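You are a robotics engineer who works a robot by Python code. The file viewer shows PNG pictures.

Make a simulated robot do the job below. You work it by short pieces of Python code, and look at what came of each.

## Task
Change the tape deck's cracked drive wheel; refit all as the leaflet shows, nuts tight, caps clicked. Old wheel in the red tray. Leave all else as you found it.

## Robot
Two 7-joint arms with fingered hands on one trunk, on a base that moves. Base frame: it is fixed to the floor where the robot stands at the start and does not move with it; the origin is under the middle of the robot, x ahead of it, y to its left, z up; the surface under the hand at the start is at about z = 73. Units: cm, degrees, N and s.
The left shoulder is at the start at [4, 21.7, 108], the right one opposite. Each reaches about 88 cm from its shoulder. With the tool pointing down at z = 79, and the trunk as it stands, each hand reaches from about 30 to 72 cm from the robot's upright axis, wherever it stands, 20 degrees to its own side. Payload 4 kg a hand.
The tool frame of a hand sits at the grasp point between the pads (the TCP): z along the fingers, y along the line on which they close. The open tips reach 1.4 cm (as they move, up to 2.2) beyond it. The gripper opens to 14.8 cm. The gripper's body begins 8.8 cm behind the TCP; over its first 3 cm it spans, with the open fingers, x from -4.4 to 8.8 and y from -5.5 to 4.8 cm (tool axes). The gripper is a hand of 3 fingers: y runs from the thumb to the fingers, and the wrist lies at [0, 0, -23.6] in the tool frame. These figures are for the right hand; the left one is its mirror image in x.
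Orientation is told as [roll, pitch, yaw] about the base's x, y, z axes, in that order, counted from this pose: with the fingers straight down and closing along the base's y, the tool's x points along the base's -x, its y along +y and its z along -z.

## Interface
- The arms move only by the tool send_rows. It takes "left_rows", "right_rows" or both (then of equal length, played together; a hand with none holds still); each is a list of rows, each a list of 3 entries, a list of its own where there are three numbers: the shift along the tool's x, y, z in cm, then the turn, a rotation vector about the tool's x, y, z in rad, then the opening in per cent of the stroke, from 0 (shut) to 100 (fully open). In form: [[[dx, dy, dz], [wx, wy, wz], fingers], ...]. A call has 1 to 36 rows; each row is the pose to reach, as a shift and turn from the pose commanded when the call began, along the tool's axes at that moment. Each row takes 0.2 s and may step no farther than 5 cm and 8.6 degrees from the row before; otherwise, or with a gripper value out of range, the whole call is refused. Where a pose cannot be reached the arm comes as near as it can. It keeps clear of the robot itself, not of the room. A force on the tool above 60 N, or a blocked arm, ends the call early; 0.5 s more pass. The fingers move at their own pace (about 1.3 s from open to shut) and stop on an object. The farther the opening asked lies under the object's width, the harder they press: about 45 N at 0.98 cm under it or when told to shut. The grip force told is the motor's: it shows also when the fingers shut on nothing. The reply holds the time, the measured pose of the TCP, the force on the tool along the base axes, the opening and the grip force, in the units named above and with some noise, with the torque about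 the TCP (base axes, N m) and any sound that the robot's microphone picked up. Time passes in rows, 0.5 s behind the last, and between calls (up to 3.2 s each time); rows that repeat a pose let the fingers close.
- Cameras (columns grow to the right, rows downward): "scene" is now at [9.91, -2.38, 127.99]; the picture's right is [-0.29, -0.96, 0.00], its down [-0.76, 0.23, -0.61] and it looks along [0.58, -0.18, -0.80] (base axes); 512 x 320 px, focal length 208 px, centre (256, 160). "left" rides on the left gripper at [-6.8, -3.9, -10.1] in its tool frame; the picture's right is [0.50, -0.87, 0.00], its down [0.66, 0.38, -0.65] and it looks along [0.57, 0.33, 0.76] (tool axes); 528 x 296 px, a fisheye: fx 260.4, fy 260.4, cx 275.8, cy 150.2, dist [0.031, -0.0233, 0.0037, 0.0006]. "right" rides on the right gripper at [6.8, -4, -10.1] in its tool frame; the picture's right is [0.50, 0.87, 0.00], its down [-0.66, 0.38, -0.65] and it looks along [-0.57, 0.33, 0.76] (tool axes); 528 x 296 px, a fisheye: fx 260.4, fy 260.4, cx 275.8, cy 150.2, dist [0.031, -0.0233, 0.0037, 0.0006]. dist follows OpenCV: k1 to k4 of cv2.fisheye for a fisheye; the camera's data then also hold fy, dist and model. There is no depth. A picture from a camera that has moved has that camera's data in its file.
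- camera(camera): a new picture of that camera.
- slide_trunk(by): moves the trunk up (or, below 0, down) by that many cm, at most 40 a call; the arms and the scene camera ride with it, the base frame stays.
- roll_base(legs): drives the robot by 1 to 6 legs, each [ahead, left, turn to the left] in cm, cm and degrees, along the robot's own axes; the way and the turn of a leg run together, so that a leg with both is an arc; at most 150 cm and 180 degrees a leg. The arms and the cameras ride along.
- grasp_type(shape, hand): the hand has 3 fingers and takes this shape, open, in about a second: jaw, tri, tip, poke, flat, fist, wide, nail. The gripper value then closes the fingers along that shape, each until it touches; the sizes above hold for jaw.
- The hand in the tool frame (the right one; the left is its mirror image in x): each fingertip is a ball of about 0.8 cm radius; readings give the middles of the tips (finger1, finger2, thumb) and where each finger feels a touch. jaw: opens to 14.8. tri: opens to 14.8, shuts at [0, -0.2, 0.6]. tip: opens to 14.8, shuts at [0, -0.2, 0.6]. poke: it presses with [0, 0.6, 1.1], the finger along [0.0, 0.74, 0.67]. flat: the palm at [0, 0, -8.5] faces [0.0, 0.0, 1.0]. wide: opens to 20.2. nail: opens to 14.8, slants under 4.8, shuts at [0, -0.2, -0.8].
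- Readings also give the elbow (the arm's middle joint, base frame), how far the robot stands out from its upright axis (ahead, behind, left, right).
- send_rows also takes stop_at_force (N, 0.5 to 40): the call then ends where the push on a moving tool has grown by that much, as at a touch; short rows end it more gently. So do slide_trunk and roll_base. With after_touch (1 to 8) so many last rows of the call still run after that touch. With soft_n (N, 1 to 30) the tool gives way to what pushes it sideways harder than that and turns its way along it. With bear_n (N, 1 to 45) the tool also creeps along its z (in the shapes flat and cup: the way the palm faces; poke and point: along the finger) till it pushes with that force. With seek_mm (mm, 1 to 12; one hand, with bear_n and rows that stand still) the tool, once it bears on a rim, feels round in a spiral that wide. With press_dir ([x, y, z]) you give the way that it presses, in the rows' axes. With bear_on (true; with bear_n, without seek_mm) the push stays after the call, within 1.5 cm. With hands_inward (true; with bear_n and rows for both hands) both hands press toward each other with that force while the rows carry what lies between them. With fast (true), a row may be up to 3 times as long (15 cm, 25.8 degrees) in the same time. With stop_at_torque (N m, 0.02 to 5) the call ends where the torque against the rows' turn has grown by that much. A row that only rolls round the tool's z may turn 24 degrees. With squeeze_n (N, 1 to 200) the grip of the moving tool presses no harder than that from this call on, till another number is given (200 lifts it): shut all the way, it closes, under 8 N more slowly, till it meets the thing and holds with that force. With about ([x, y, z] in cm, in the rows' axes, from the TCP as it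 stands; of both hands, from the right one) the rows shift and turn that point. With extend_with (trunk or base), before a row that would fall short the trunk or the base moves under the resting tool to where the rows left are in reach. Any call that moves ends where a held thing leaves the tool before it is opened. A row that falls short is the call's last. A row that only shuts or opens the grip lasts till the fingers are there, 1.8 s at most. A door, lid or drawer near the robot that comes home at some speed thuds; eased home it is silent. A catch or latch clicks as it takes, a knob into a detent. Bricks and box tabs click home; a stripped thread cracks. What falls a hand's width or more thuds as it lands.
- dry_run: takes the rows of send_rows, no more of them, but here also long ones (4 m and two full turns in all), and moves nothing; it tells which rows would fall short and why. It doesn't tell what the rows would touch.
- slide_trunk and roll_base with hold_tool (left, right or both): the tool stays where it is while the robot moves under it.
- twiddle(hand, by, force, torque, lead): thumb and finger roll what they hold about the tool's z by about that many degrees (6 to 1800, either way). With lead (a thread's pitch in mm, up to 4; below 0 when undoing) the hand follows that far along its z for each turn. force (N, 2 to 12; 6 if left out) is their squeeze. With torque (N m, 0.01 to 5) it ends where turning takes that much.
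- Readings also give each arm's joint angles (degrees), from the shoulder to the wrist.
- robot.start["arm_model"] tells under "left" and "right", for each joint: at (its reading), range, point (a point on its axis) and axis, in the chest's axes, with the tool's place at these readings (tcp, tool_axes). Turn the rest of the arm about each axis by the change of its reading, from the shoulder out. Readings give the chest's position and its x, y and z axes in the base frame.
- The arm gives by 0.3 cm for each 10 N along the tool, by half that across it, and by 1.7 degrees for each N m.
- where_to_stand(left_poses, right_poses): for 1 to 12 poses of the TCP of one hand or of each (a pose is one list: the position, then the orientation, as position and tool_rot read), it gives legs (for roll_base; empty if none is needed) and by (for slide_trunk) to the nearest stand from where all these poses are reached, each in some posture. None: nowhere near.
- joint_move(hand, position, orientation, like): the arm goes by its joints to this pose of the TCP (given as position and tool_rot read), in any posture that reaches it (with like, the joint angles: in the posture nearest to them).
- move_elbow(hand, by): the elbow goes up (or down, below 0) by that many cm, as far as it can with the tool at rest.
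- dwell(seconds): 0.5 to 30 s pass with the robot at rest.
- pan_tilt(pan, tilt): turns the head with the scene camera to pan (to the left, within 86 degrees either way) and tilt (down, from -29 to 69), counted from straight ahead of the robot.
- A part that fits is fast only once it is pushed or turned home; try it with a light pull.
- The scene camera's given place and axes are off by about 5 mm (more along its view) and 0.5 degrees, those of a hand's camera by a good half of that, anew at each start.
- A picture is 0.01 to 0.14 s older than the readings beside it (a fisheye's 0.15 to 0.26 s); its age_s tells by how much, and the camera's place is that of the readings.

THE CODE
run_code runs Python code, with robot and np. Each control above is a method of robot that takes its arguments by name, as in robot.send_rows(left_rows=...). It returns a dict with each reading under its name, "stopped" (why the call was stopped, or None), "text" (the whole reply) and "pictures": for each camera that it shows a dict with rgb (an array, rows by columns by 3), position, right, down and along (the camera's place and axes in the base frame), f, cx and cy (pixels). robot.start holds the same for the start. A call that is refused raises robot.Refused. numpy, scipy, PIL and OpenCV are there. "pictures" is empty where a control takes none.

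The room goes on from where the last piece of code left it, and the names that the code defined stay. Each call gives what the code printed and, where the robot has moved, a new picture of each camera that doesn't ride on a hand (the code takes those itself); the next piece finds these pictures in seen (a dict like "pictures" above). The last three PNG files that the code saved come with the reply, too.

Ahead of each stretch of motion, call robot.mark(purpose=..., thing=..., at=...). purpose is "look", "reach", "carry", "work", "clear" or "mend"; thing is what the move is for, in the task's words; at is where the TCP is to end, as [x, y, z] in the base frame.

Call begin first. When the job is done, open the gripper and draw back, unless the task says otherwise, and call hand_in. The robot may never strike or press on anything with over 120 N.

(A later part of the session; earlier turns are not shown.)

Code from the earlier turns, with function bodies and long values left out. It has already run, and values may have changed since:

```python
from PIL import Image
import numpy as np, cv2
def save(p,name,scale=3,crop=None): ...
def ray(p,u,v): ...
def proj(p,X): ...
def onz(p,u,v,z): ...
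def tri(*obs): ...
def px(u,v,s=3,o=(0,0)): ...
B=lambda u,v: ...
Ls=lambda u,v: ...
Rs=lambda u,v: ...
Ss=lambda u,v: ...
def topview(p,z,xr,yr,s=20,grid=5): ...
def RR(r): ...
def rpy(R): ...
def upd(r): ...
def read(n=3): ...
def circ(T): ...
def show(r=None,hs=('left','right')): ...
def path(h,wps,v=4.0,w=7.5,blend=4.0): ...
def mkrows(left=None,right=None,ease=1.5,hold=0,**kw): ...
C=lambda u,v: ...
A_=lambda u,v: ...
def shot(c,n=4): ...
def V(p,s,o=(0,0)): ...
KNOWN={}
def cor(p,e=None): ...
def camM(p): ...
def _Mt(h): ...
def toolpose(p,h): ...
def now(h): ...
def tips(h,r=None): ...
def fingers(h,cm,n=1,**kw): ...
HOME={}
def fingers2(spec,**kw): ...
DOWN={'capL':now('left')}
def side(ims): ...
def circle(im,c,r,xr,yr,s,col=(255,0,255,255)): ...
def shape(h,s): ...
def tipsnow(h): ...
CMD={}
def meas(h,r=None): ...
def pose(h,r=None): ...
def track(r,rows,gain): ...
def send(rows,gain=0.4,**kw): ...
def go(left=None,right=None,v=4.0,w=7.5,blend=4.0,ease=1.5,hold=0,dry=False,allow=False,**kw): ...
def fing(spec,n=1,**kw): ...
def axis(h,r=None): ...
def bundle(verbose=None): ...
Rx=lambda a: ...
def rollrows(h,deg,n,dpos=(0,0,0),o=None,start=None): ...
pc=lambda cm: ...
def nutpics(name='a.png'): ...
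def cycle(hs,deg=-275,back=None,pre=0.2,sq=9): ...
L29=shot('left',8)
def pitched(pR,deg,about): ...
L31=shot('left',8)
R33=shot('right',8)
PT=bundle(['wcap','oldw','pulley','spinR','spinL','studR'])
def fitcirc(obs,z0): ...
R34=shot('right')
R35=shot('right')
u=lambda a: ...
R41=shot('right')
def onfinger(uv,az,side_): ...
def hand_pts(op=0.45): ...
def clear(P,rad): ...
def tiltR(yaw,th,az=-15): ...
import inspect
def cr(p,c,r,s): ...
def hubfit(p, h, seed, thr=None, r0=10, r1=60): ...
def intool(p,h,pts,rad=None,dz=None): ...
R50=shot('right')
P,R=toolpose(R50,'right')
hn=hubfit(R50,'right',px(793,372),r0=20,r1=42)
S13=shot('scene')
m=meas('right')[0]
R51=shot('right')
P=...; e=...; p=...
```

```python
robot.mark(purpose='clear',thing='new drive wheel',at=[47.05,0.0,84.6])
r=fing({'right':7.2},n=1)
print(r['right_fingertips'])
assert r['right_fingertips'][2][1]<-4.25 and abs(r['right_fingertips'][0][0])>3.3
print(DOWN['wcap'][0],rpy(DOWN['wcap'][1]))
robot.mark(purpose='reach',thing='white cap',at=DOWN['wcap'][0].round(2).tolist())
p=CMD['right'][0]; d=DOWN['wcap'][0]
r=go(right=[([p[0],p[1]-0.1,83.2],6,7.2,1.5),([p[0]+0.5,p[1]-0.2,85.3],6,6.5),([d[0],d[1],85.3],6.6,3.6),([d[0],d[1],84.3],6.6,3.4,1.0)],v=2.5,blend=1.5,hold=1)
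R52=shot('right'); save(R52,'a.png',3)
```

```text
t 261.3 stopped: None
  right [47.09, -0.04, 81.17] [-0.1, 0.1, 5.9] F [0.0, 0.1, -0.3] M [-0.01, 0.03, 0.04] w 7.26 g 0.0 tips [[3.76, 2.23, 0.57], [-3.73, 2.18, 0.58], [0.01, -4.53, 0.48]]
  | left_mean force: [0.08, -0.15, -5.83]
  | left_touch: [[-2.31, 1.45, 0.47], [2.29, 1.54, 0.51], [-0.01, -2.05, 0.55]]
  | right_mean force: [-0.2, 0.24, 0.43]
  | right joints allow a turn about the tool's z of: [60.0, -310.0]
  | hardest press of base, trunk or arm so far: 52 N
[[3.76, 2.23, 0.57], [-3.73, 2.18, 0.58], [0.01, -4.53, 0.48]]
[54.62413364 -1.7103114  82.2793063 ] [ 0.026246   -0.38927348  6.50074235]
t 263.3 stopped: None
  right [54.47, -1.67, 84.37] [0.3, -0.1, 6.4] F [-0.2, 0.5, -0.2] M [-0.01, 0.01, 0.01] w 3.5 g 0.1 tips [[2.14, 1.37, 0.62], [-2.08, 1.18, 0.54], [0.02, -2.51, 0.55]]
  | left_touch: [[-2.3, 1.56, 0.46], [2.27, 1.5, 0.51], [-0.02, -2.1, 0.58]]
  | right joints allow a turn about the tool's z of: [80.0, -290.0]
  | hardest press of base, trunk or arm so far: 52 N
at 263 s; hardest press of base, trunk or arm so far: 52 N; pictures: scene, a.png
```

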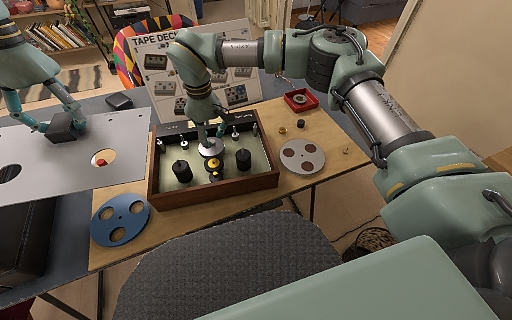

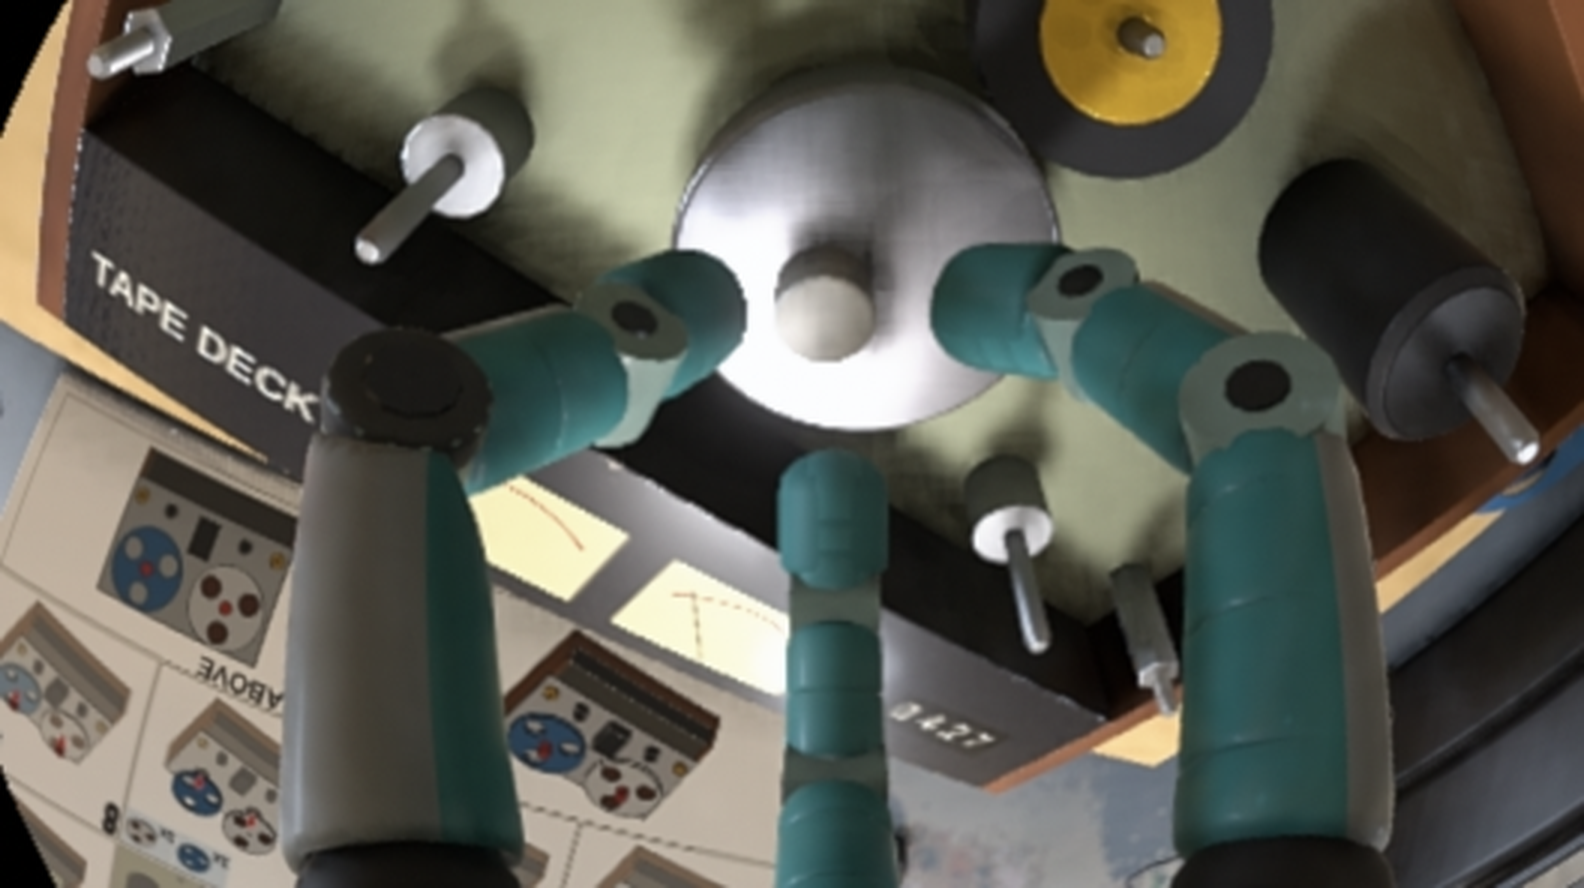

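```python
for z in (82.1,82.3,82.5): print(onz(cor(R52),*px(825,317),z).round(2))
X=onz(cor(R52),*px(825,317),82.3); print('spindle',onz(cor(R52),*px(1152,43),82.1).round(2))
tg=np.r_[0.5*(X[:2]+DOWN['wcap'][0][:2]),82.28]
print(tg)
```

```text
[54.57 -1.92 82.1 ]
[54.48 -2.   82.3 ]
[54.38 -2.07 82.5 ]
spindle [47.13 -0.92 82.1 ]
[54.54961748 -1.85318517 82.28      ]
at 263 s; hardest press of base, trunk or arm so far: 52 N; pictures: none, as the robot has not moved
```

```python
r=go(right=[([54.55,-1.80,83.4],6.6,3.4),([54.55,-1.80,82.30],6.6,3.4)],v=0.7,hold=0,stop_at_force=3)
r=fing({'right':0},n=1,squeeze_n=7)
X,c=axis('right'); R53=shot('right'); save(R53,'a.png',3)
for k in ('R33','R34','R35','R36','R37','R38','R39'):
    if k in globals(): print(k,toolpose(globals()[k],'right')[0].round(2))
```

```text
t 264.9 stopped: None
  right [54.53, -1.81, 82.38] [0.3, -0.1, 6.4] F [0.5, -0.2, 0.6] M [-0.01, 0.02, 0.02] w 3.48 g 0.1 tips [[2.14, 1.37, 0.62], [-2.16, 1.34, 0.55], [0.02, -2.51, 0.55]]
  | left_touch: [[-2.27, 1.46, 0.51], [2.31, 1.46, 0.56], [0.05, -2.21, 0.51]]
  | right joints allow a turn about the tool's z of: [70.0, -290.0]
  | hardest press of base, trunk or arm so far: 52 N
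t 266.3 stopped: None
  right [54.54, -1.8, 82.37] [0.3, -0.1, 6.4] F [-0.6, 1.3, -1.3] M [-0.01, 0.01, -0.01] w 1.65 g 7.4 tips [[1.4, 0.72, 0.59], [-1.44, 0.66, 0.48], [0.01, -1.45, 0.54]]
  | left_mean force: [0.03, 0.07, -5.6]
  | left_touch: [[-2.31, 1.55, 0.5], [2.31, 1.55, 0.54], [-0.08, -2.07, 0.45]]
  | right_mean force: [0.14, -0.09, 0.23]
  | right_touch: [[0.84, 0.49, 0.61], [-0.81, 0.51, 0.67], [0.02, -0.91, 0.62]]
  | right joints allow a turn about the tool's z of: [70.0, -290.0]
  | hardest press of base, trunk or arm so far: 52 N
right TCP [54.52 -1.79 82.34] [ 0.3 -0.1  6.4] centre in tool [-0.01  0.09] dia 1.48 axis [54.52 -1.69 81.8 ]
R33 [47.   -0.55 86.31]
R34 [47.04 -0.76 82.67]
R35 [47.2  -0.56 82.5 ]
R36 [47.04 -1.   83.4 ]
R37 [54.54 -1.76 83.05]
R38 [54.62 -1.73 82.31]
R39 [47.   -0.14 83.69]
at 266 s; hardest press of base, trunk or arm so far: 52 N; pictures: scene, a.png
```

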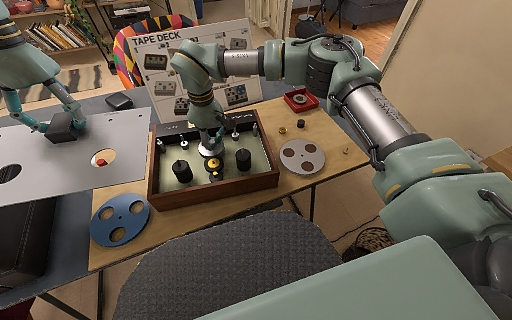

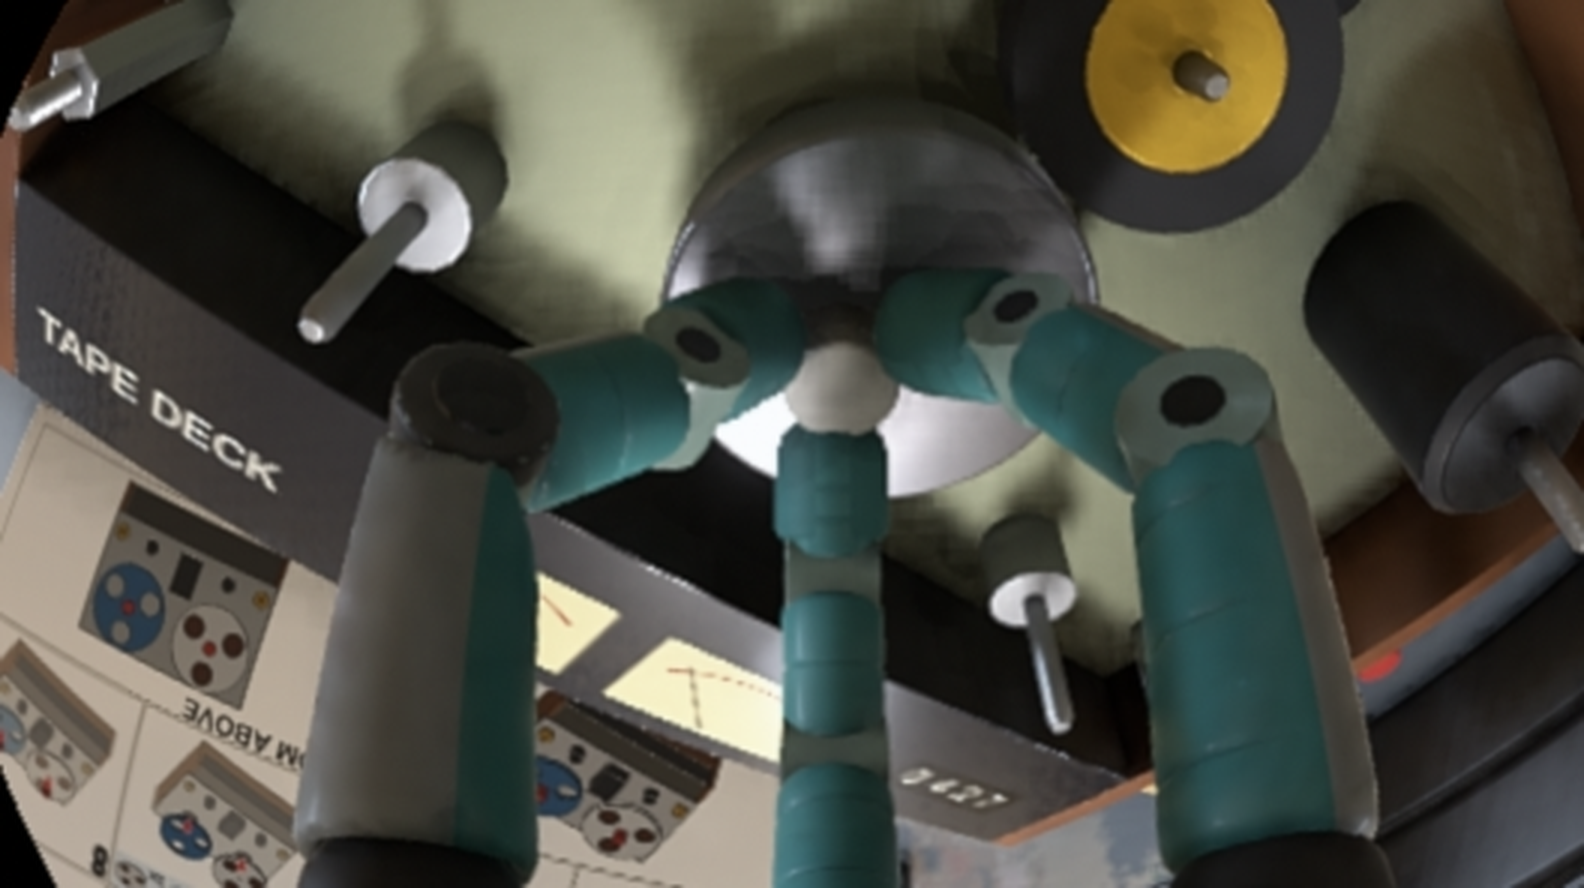

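```python
robot.mark(purpose='carry',thing='white cap',at=[47.08,-0.72,82.6])
p=CMD['right'][0]
r=go(right=[([p[0],p[1],84.9],6.6,0,1.5),([47.08,-0.75,85.3],6.6,0),([47.08,-0.75,84.5],6.6,0,0.8)],v=2.2,blend=1.2,hold=2)
R54=shot('right'); X,c=axis('right')
side([cr(R35,(278,118),45,6),cr(R54,(278,118),45,6),cr(R34,(278,118),45,6)]).save('a.png'); save(R54,'b.png',3)
```

```text
t 268.4 stopped: None
  right [47.17, -0.74, 84.56] [-0.1, 0.2, 7.0] F [-0.7, 0.3, 0.1] M [0.0, 0.02, 0.03] w 1.66 g 7.0 tips [[1.37, 0.74, 0.56], [-1.44, 0.66, 0.48], [-0.01, -1.47, 0.51]]
  | left_mean force: [0.02, 0.22, -5.63]
  | left_touch: [[-2.36, 1.49, 0.52], [2.3, 1.47, 0.51], [-0.01, -2.14, 0.59]]
  | right_mean force: [0.3, -0.26, -0.51]
  | right_touch: [[0.93, 0.53, 0.53], [-0.78, 0.46, 0.64], [-0.01, -0.88, 0.58]]
  | right joints allow a turn about the tool's z of: [60.0, -310.0]
  | hardest press of base, trunk or arm so far: 52 N
right TCP [47.02 -0.77 84.49] [-0.1  0.2  6.9] centre in tool [-0.02  0.07] dia 1.48 axis [47.02 -0.7  83.97]
at 268 s; hardest press of base, trunk or arm so far: 52 N; pictures: scene, a.png, b.png
```

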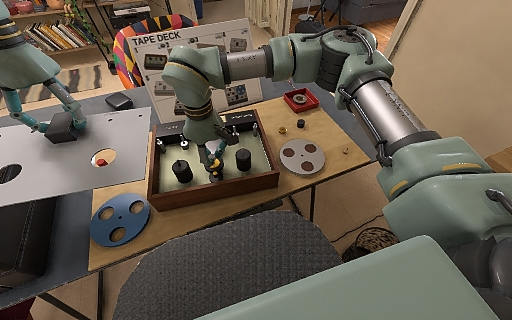

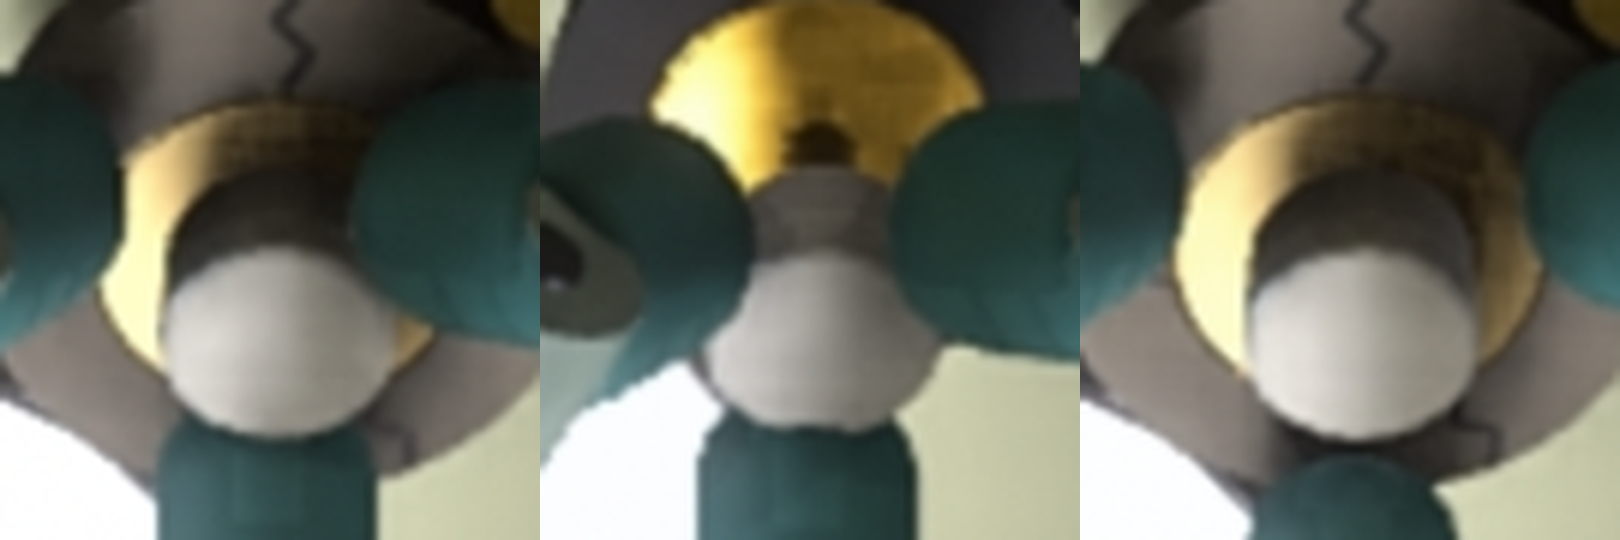

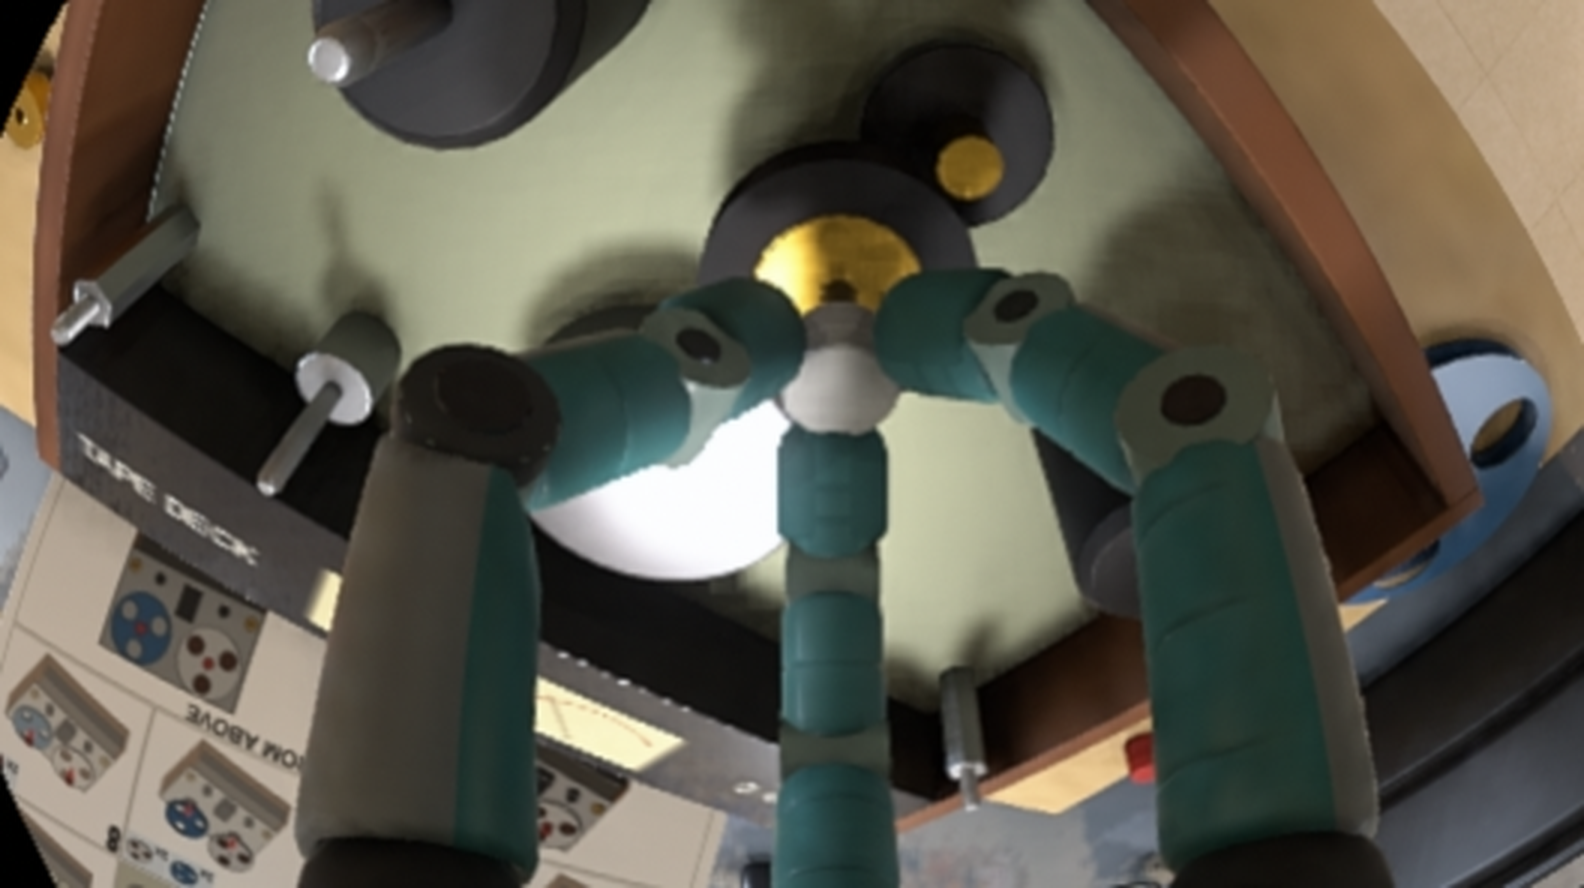

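```python
hn=hubfit(R54,'right',px(838,285),r0=16,r1=34); sel=hn[19:36]
print(intool(R54,'right',sel,rad=1.67))
p=CMD['right'][0]; print(p)
robot.mark(purpose='work',thing='white cap',at=[47.08,-0.74,82.5])
r=go(right=[([p[0],p[1],82.5],6.6,0)],v=0.2,ease=0,stop_at_force=3)
R55=shot('right'); X,c=axis('right')
side([cr(R35,(278,118),45,6),cr(R55,(278,118),45,6)]).save('a.png')
```

```text
(array([ 0.063, -0.024,  3.212]), np.float64(0.01))
[47.05494143 -0.75694468 84.49424519]
t 271.3 stopped: stopped in row 10 (right hand): the force on the tool changed by as much as was asked; the commanded pose now lies on the row's line, as far along as the tool got
  right [47.0, -0.74, 82.69] [-0.1, 0.2, 7.0] F [0.2, -0.3, 1.9] M [0.02, 0.01, -0.02] w 1.68 g 7.2 tips [[1.37, 0.74, 0.56], [-1.44, 0.66, 0.48], [-0.01, -1.47, 0.51]]
  | left_touch: [[-2.22, 1.49, 0.41], [2.31, 1.55, 0.51], [0.05, -2.05, 0.52]]
  | right_touch: [[0.91, 0.6, 0.61], [-0.71, 0.47, 0.58], [-0.05, -0.97, 0.59]]
  | right joints allow a turn about the tool's z of: [60.0, -310.0]
  | heard: snap
  | hardest press of base, trunk or arm so far: 52 N
  | stopped in row 10 (right hand): the force on the tool changed by as much as was asked; the commanded pose now lies on the row's line, as far along as the tool got
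right TCP [47.05 -0.71 82.68] [-0.2  0.2  6.9] centre in tool [-0.02  0.07] dia 1.48 axis [47.06 -0.64 82.16]
at 271 s; hardest press of base, trunk or arm so far: 52 N; pictures: scene, a.png
```

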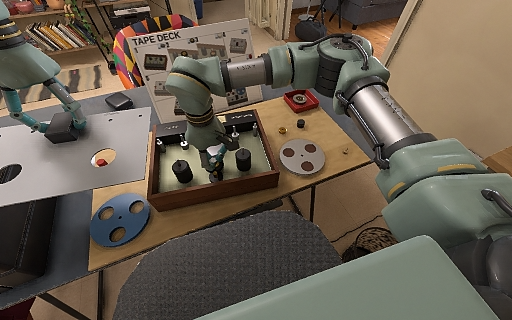

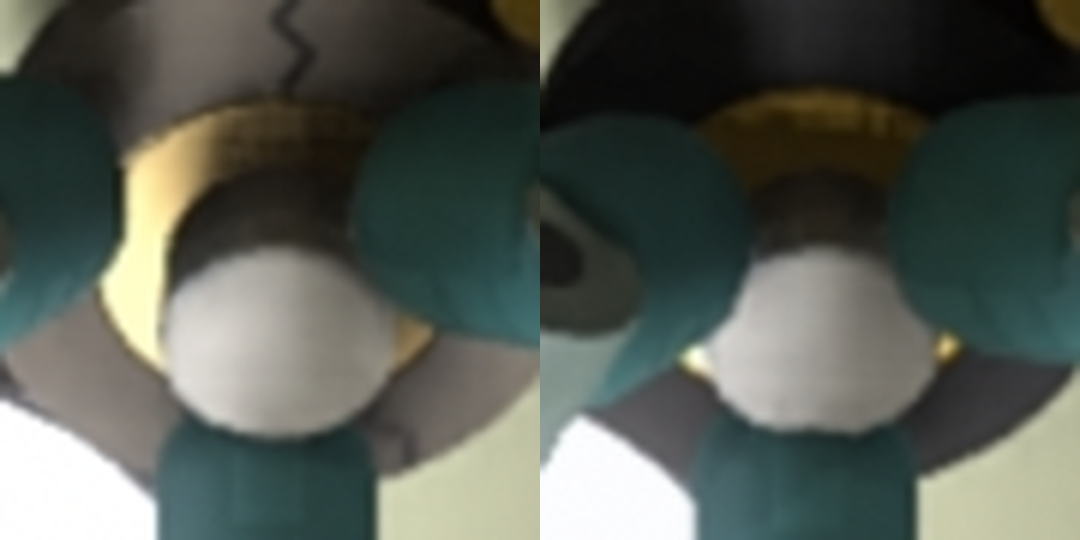

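```python
rows=[[[0,0,0.06*i],[0,0,0],0] for i in range(1,6)]+[[[0,0,0.3],[0,0,0],0]]*1
r=send({'right_rows':rows},gain=0,squeeze_n=14)
z1=meas('right')[0]; print(z1)
rows=[[[0,0,-0.13*i],[0,0,0],0] for i in range(1,4)]+[[[0,0,-0.39],[0,0,0],0]]*2
r=send({'right_rows':rows},gain=0)
print(meas('right')[0],CMD['right'][0])
R56=shot('right'); side([cr(R35,(278,118),45,6),cr(R55,(278,118),45,6),cr(R56,(278,118),45,6)]).save('a.png')
```

```text
t 272.5 stopped: None
  right [47.02, -0.76, 82.65] [-0.1, 0.2, 7.0] F [-0.8, -1.1, 5.8] M [0.01, -0.01, -0.02] w 1.63 g 14.2 tips [[1.41, 0.67, 0.46], [-1.33, 0.71, 0.53], [-0.04, -1.33, 0.5]]
  | left_touch: [[-2.29, 1.58, 0.51], [2.28, 1.54, 0.58], [-0.06, -2.09, 0.41]]
  | right_touch: [[0.97, 0.49, 0.67], [-0.77, 0.41, 0.52], [0.02, -0.96, 0.59]]
  | right joints allow a turn about the tool's z of: [60.0, -310.0]
  | hardest press of base, trunk or arm so far: 52 N
[47.07159656 -0.73059266 82.63325609]
t 273.6 stopped: None
  right [47.14, -0.74, 82.74] [-0.1, 0.3, 7.0] F [-1.0, -1.7, -2.8] M [-0.01, -0.01, -0.03] w 1.63 g 14.4 tips [[1.41, 0.67, 0.46], [-1.33, 0.71, 0.53], [-0.04, -1.33, 0.5]]
  | left_mean force: [0.03, -0.2, -5.84]
  | left_touch: [[-2.28, 1.51, 0.55], [2.32, 1.58, 0.56], [-0.01, -2.04, 0.5]]
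  | right_mean force: [-0.77, -1.09, -1.49]
  | right_touch: [[0.92, 0.43, 0.59], [-0.78, 0.57, 0.6], [0.0, -0.82, 0.61]]
  | right joints allow a turn about the tool's z of: [60.0, -310.0]
  | hardest press of base, trunk or arm so far: 52 N
[47.12353787 -0.79968545 82.72149276] [47.05289973 -0.70919322 82.76711779]
at 274 s; hardest press of base, trunk or arm so far: 52 N; pictures: scene, a.png
```

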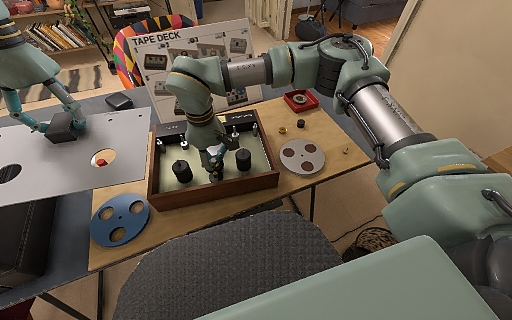

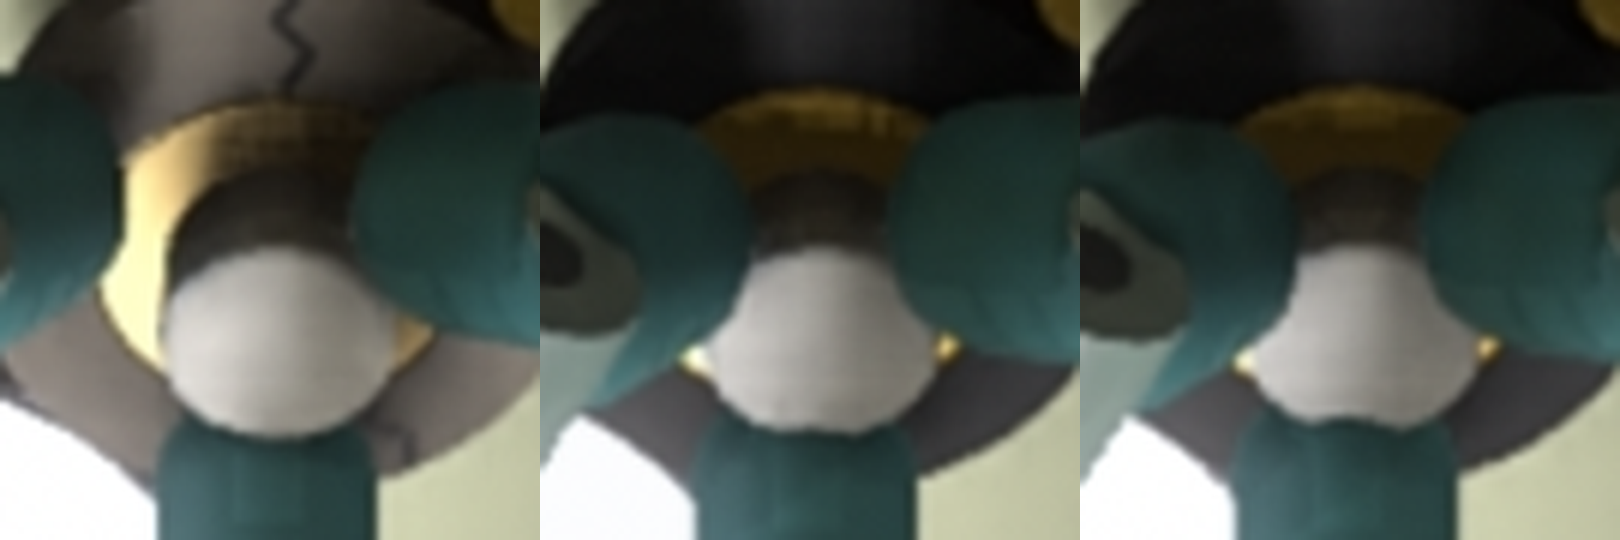

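```python
robot.mark(purpose='clear',thing='white cap',at=[47.05,-0.7,86.3])
r=fing({'right':3.5},n=1)
assert r['right_width']>3
R57=shot('right')
r=go(right=[([47.05,-0.7,86.3],6.6,3.5)],v=1.6)
R58=shot('right')
side([cr(R34,(278,118),45,6),cr(R57,(278,118),45,6)]).save('a.png')
side([cr(R33,(278,90),55,6),cr(R58,(278,90),55,6)]).save('b.png')
print(toolpose(R33,'right')[0],toolpose(R58,'right')[0])
```

```text
t 274.8 stopped: None
  right [47.18, -0.7, 82.93] [-0.1, 0.2, 7.0] F [0.2, -0.5, -0.3] M [0.03, 0.02, -0.02] w 3.51 g 0.1 tips [[2.24, 1.21, 0.62], [-2.18, 1.22, 0.5], [0.02, -2.47, 0.68]]
  | left_mean force: [0.0, -0.04, -5.42]
  | left_touch: [[-2.21, 1.57, 0.56], [2.32, 1.48, 0.55], [0.0, -2.06, 0.5]]
  | right_mean force: [-0.28, -0.51, -1.09]
  | right joints allow a turn about the tool's z of: [60.0, -310.0]
  | hardest press of base, trunk or arm so far: 52 N
t 276.1 stopped: None
  right [46.96, -0.77, 86.29] [0.1, 0.1, 6.4] F [-0.1, 0.4, 0.7] M [0.05, -0.04, 0.02] w 3.56 g 0.1 tips [[2.24, 1.21, 0.62], [-2.23, 1.18, 0.63], [0.02, -2.47, 0.68]]
  | left_touch: [[-2.33, 1.5, 0.46], [2.38, 1.49, 0.54], [-0.06, -2.1, 0.54]]
  | right joints allow a turn about the tool's z of: [70.0, -310.0]
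  | hardest press of base, trunk or arm so far: 52 N
[46.99988935 -0.54713582 86.30771774] [46.90877963 -0.68345657 86.36793244]
at 276 s; hardest press of base, trunk or arm so far: 52 N; pictures: scene, a.png, b.png
```

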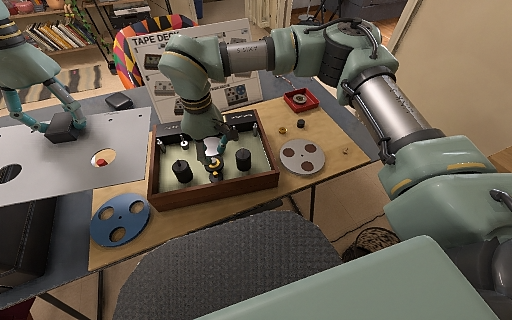

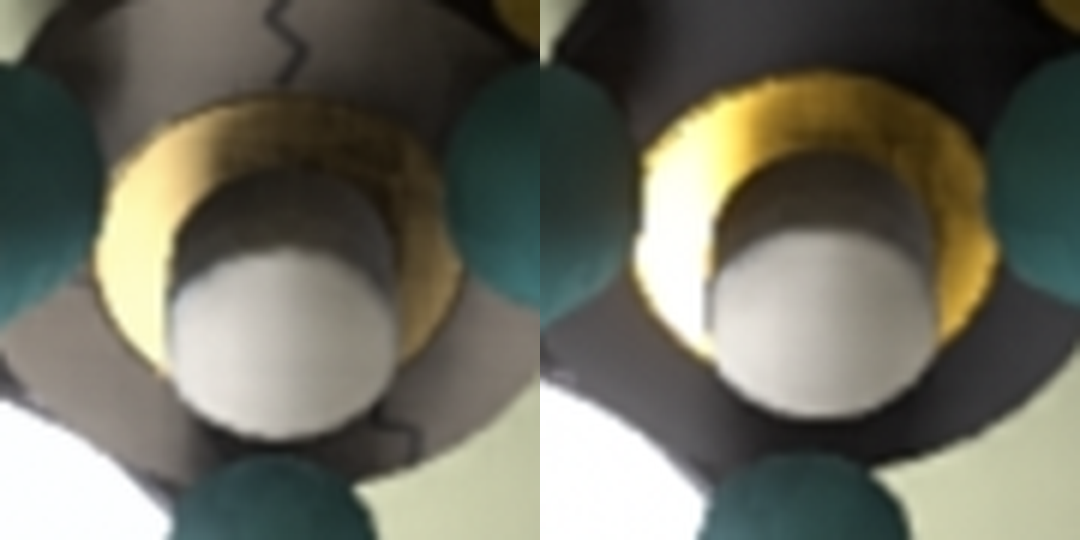

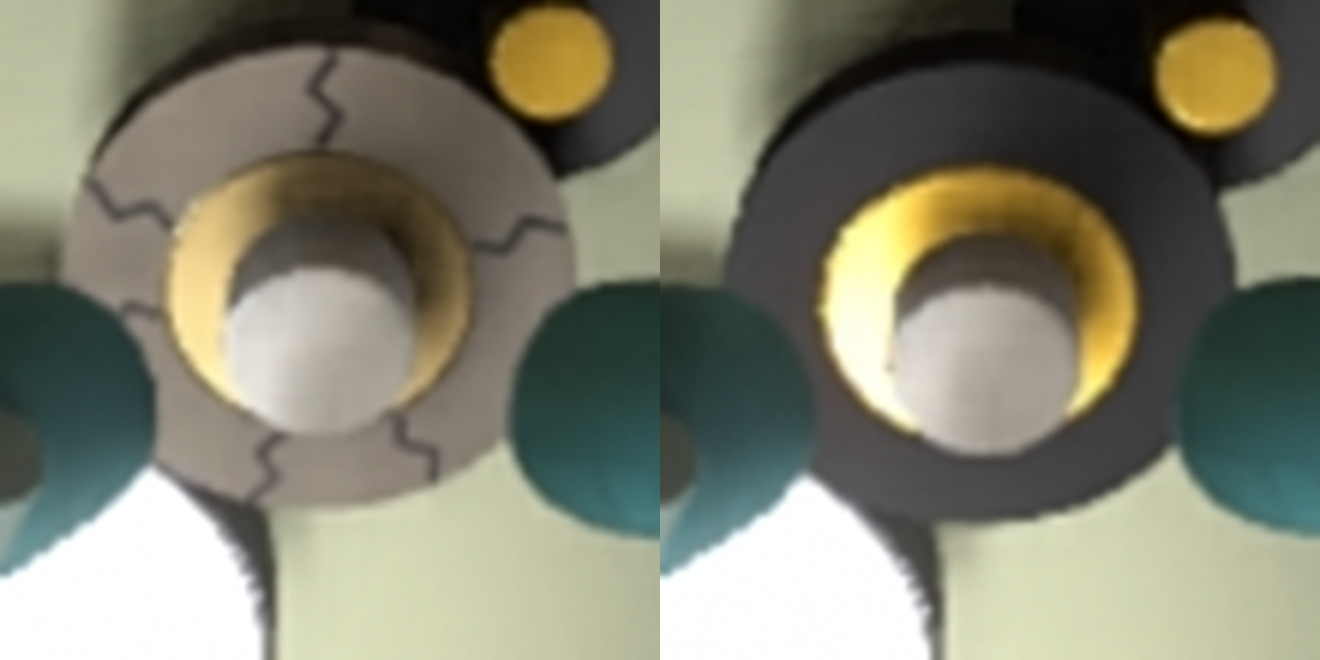

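```python
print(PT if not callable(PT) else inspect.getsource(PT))
print(KNOWN)
def virt(h,pos,yaw,ref):
    P,R=toolpose(ref,h); q=dict(cor(ref)); R2=RR(yaw); Q=R2*R.inv()
    q['position']=np.array(pos)+Q.apply(np.array(q['position'])-P)
    for k in ('right','down','along'): q[k]=Q.apply(q[k])
    return q
pts={'studR':[56.1,-15.96,84.1],'knobR':[56.47,-9.41,84.7],'hubR':[45.35,-9.16,84.3],'hubRedge':[45.35,-11.9,84.3],'nut':[58.75,-27.15,75.6]}
for pos,yaw in (([58.8,-29,86],60),([58.8,-29,88],45),([58.8,-29,88],40),([58.8,-29,88],80),([58.8,-29,88],90)):
    q=virt('right',pos,yaw,R58); print(pos,yaw,{k:proj(q,v)[0].round(0).tolist() for k,v in pts.items()})
save(L31,'a.png',3); save(L29,'b.png',3); L33=shot('left'); save(L33,'c.png',3)
```

```text
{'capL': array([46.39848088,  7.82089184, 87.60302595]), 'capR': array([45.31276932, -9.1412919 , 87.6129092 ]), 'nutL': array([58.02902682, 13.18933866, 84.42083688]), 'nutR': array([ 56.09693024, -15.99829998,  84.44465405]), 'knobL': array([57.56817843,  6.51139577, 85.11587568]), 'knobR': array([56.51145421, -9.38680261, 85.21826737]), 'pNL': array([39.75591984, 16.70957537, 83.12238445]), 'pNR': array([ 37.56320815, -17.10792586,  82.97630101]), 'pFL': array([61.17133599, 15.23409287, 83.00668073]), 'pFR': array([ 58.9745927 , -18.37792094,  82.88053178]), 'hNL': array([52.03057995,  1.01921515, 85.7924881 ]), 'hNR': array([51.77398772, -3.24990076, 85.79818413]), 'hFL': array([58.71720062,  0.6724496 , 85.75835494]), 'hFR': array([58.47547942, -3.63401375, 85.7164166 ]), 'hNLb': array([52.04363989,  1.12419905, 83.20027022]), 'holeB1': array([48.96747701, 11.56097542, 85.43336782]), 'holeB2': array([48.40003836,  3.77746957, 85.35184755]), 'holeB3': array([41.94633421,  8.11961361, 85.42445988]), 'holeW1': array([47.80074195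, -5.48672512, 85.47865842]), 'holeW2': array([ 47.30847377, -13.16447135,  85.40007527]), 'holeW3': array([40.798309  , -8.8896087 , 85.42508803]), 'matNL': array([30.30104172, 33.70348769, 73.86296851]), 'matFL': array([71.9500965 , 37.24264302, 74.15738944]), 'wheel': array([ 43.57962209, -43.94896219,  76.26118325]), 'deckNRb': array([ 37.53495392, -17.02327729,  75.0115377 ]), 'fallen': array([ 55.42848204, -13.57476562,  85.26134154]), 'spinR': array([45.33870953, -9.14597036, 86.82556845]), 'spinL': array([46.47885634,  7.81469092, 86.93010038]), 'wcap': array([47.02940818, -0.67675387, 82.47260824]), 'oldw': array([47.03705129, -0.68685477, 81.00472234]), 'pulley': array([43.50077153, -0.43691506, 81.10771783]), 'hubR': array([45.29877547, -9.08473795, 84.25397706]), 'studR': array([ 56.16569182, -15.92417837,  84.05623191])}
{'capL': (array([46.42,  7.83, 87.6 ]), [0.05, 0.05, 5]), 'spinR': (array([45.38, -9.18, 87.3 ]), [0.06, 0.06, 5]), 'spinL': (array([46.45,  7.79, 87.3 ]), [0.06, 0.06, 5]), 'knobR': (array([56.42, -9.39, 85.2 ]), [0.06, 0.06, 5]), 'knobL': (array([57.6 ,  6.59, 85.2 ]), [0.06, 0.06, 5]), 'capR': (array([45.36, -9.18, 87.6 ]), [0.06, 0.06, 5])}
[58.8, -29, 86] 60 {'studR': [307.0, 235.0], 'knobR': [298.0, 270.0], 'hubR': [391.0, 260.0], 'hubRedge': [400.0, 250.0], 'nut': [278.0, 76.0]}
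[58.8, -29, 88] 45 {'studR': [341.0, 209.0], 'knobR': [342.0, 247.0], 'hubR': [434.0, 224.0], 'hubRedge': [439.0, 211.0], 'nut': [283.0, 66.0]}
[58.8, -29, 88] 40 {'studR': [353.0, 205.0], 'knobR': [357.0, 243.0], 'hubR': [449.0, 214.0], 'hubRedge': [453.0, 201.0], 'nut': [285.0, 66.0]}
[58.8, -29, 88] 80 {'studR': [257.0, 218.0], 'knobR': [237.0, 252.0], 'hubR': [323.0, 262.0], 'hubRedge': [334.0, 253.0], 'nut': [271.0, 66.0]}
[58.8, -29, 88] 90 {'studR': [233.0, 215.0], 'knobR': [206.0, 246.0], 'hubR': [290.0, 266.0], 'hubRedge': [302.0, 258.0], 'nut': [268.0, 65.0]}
at 276 s; hardest press of base, trunk or arm so far: 52 N; pictures: a.png, b.png, c.png
```

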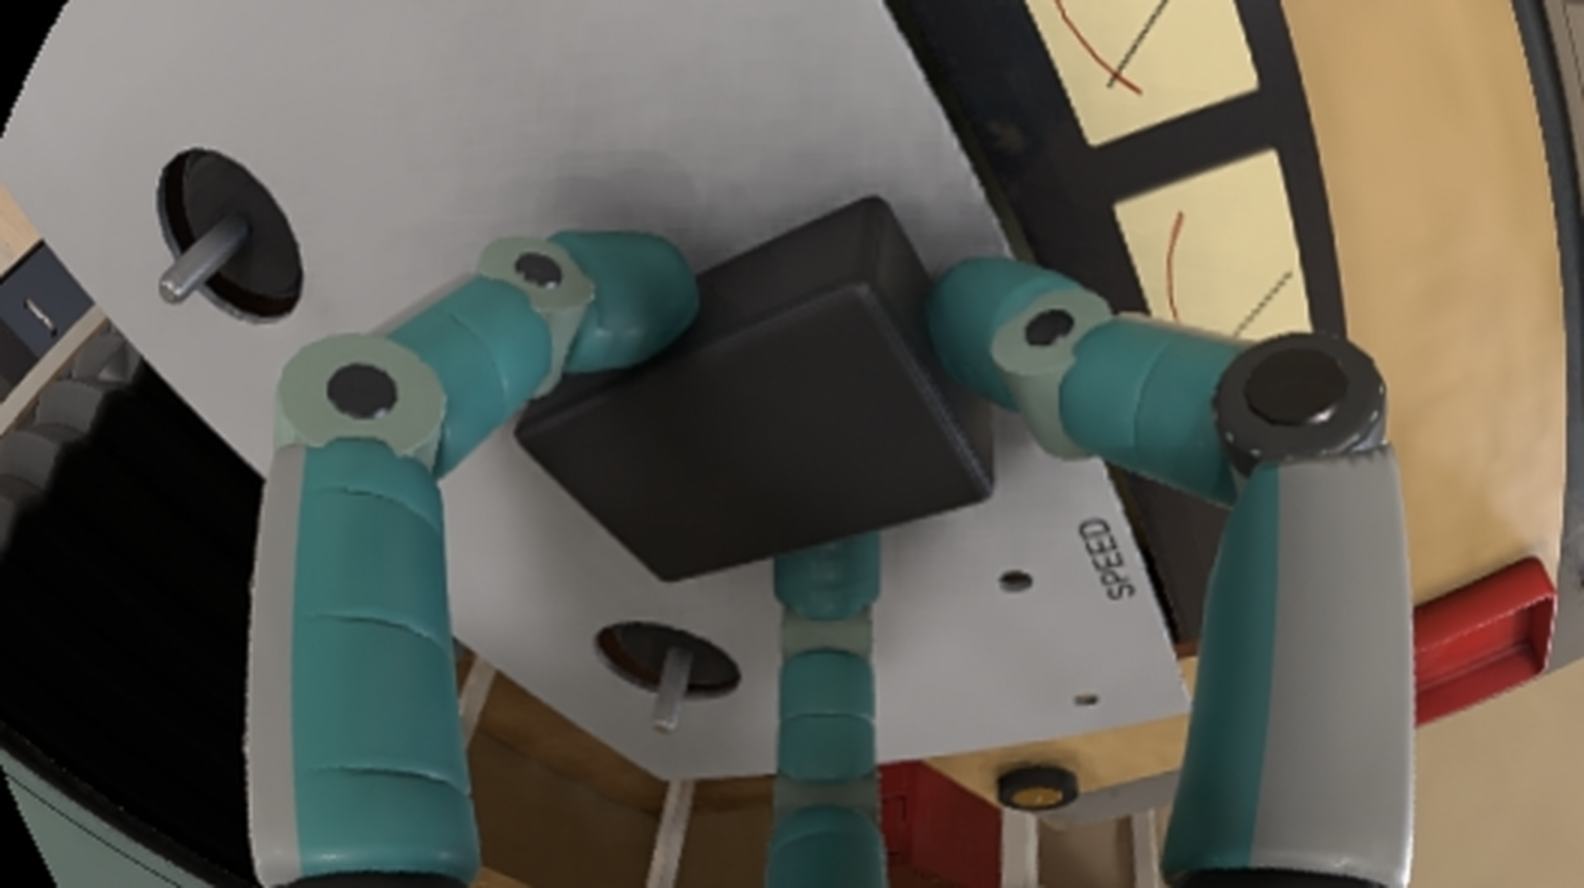

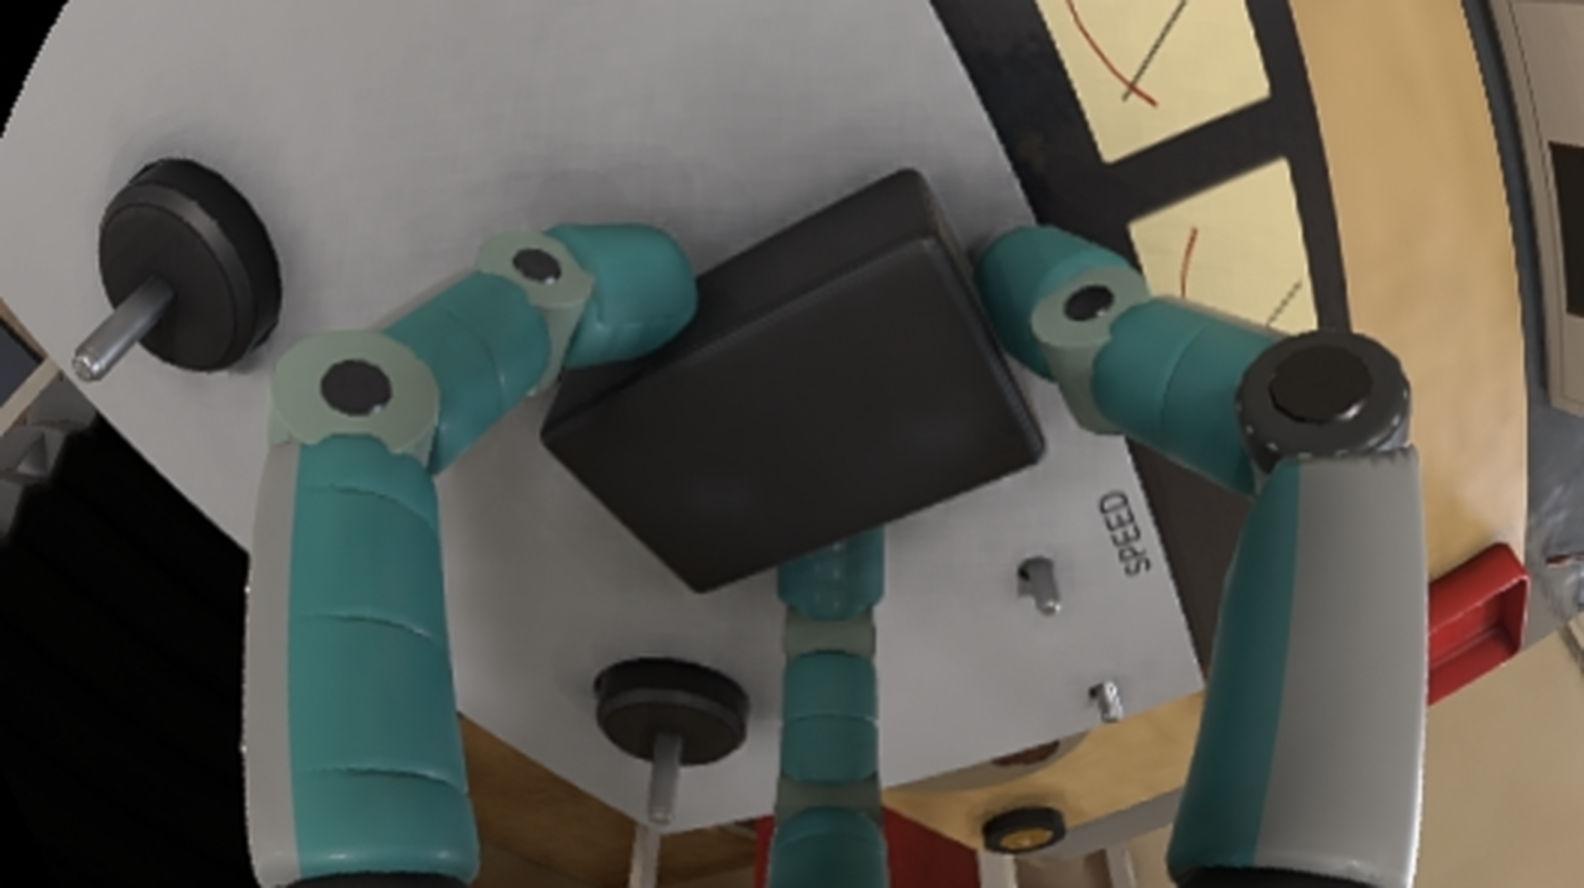

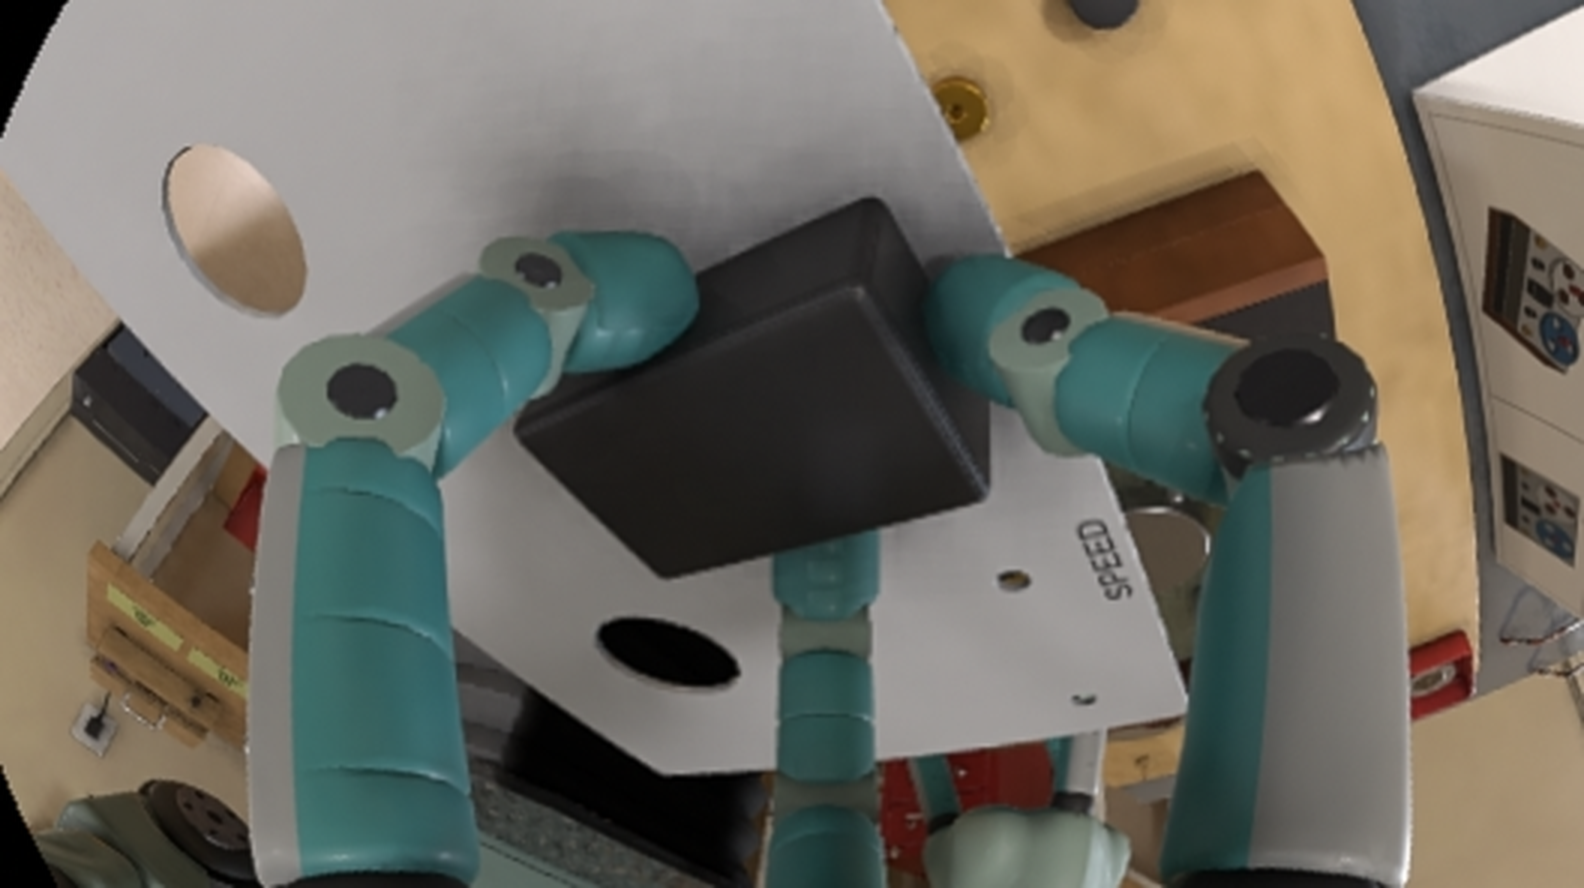

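```python
def stack(ims):
    W=max(i.width for i in ims); H=sum(i.height for i in ims); o=Image.new('RGB',(W,H)); y=0
    for i in ims: o.paste(i,(0,y)); y+=i.height
    return o
def crp(p,box,s,gam=1.0):
    a=np.asarray(p['rgb']).astype(float); a=255*(a/255)**gam
    im=Image.fromarray(a.astype(np.uint8)).crop(box); return im.resize((im.width*s,im.height*s),Image.LANCZOS)
side([crp(L29,(320,155,410,245),8),crp(L33,(320,155,410,245),8)]).save('a.png')
side([crp(L29,(185,190,275,285),8,0.7),crp(L33,(185,190,275,285),8,0.7)]).save('b.png')
side([crp(L29,(20,40,110,135),8,0.7),crp(L33,(20,40,110,135),8,0.7)]).save('c.png')
```

```text
at 276 s; hardest press of base, trunk or arm so far: 52 N; pictures: a.png, b.png, c.png
```

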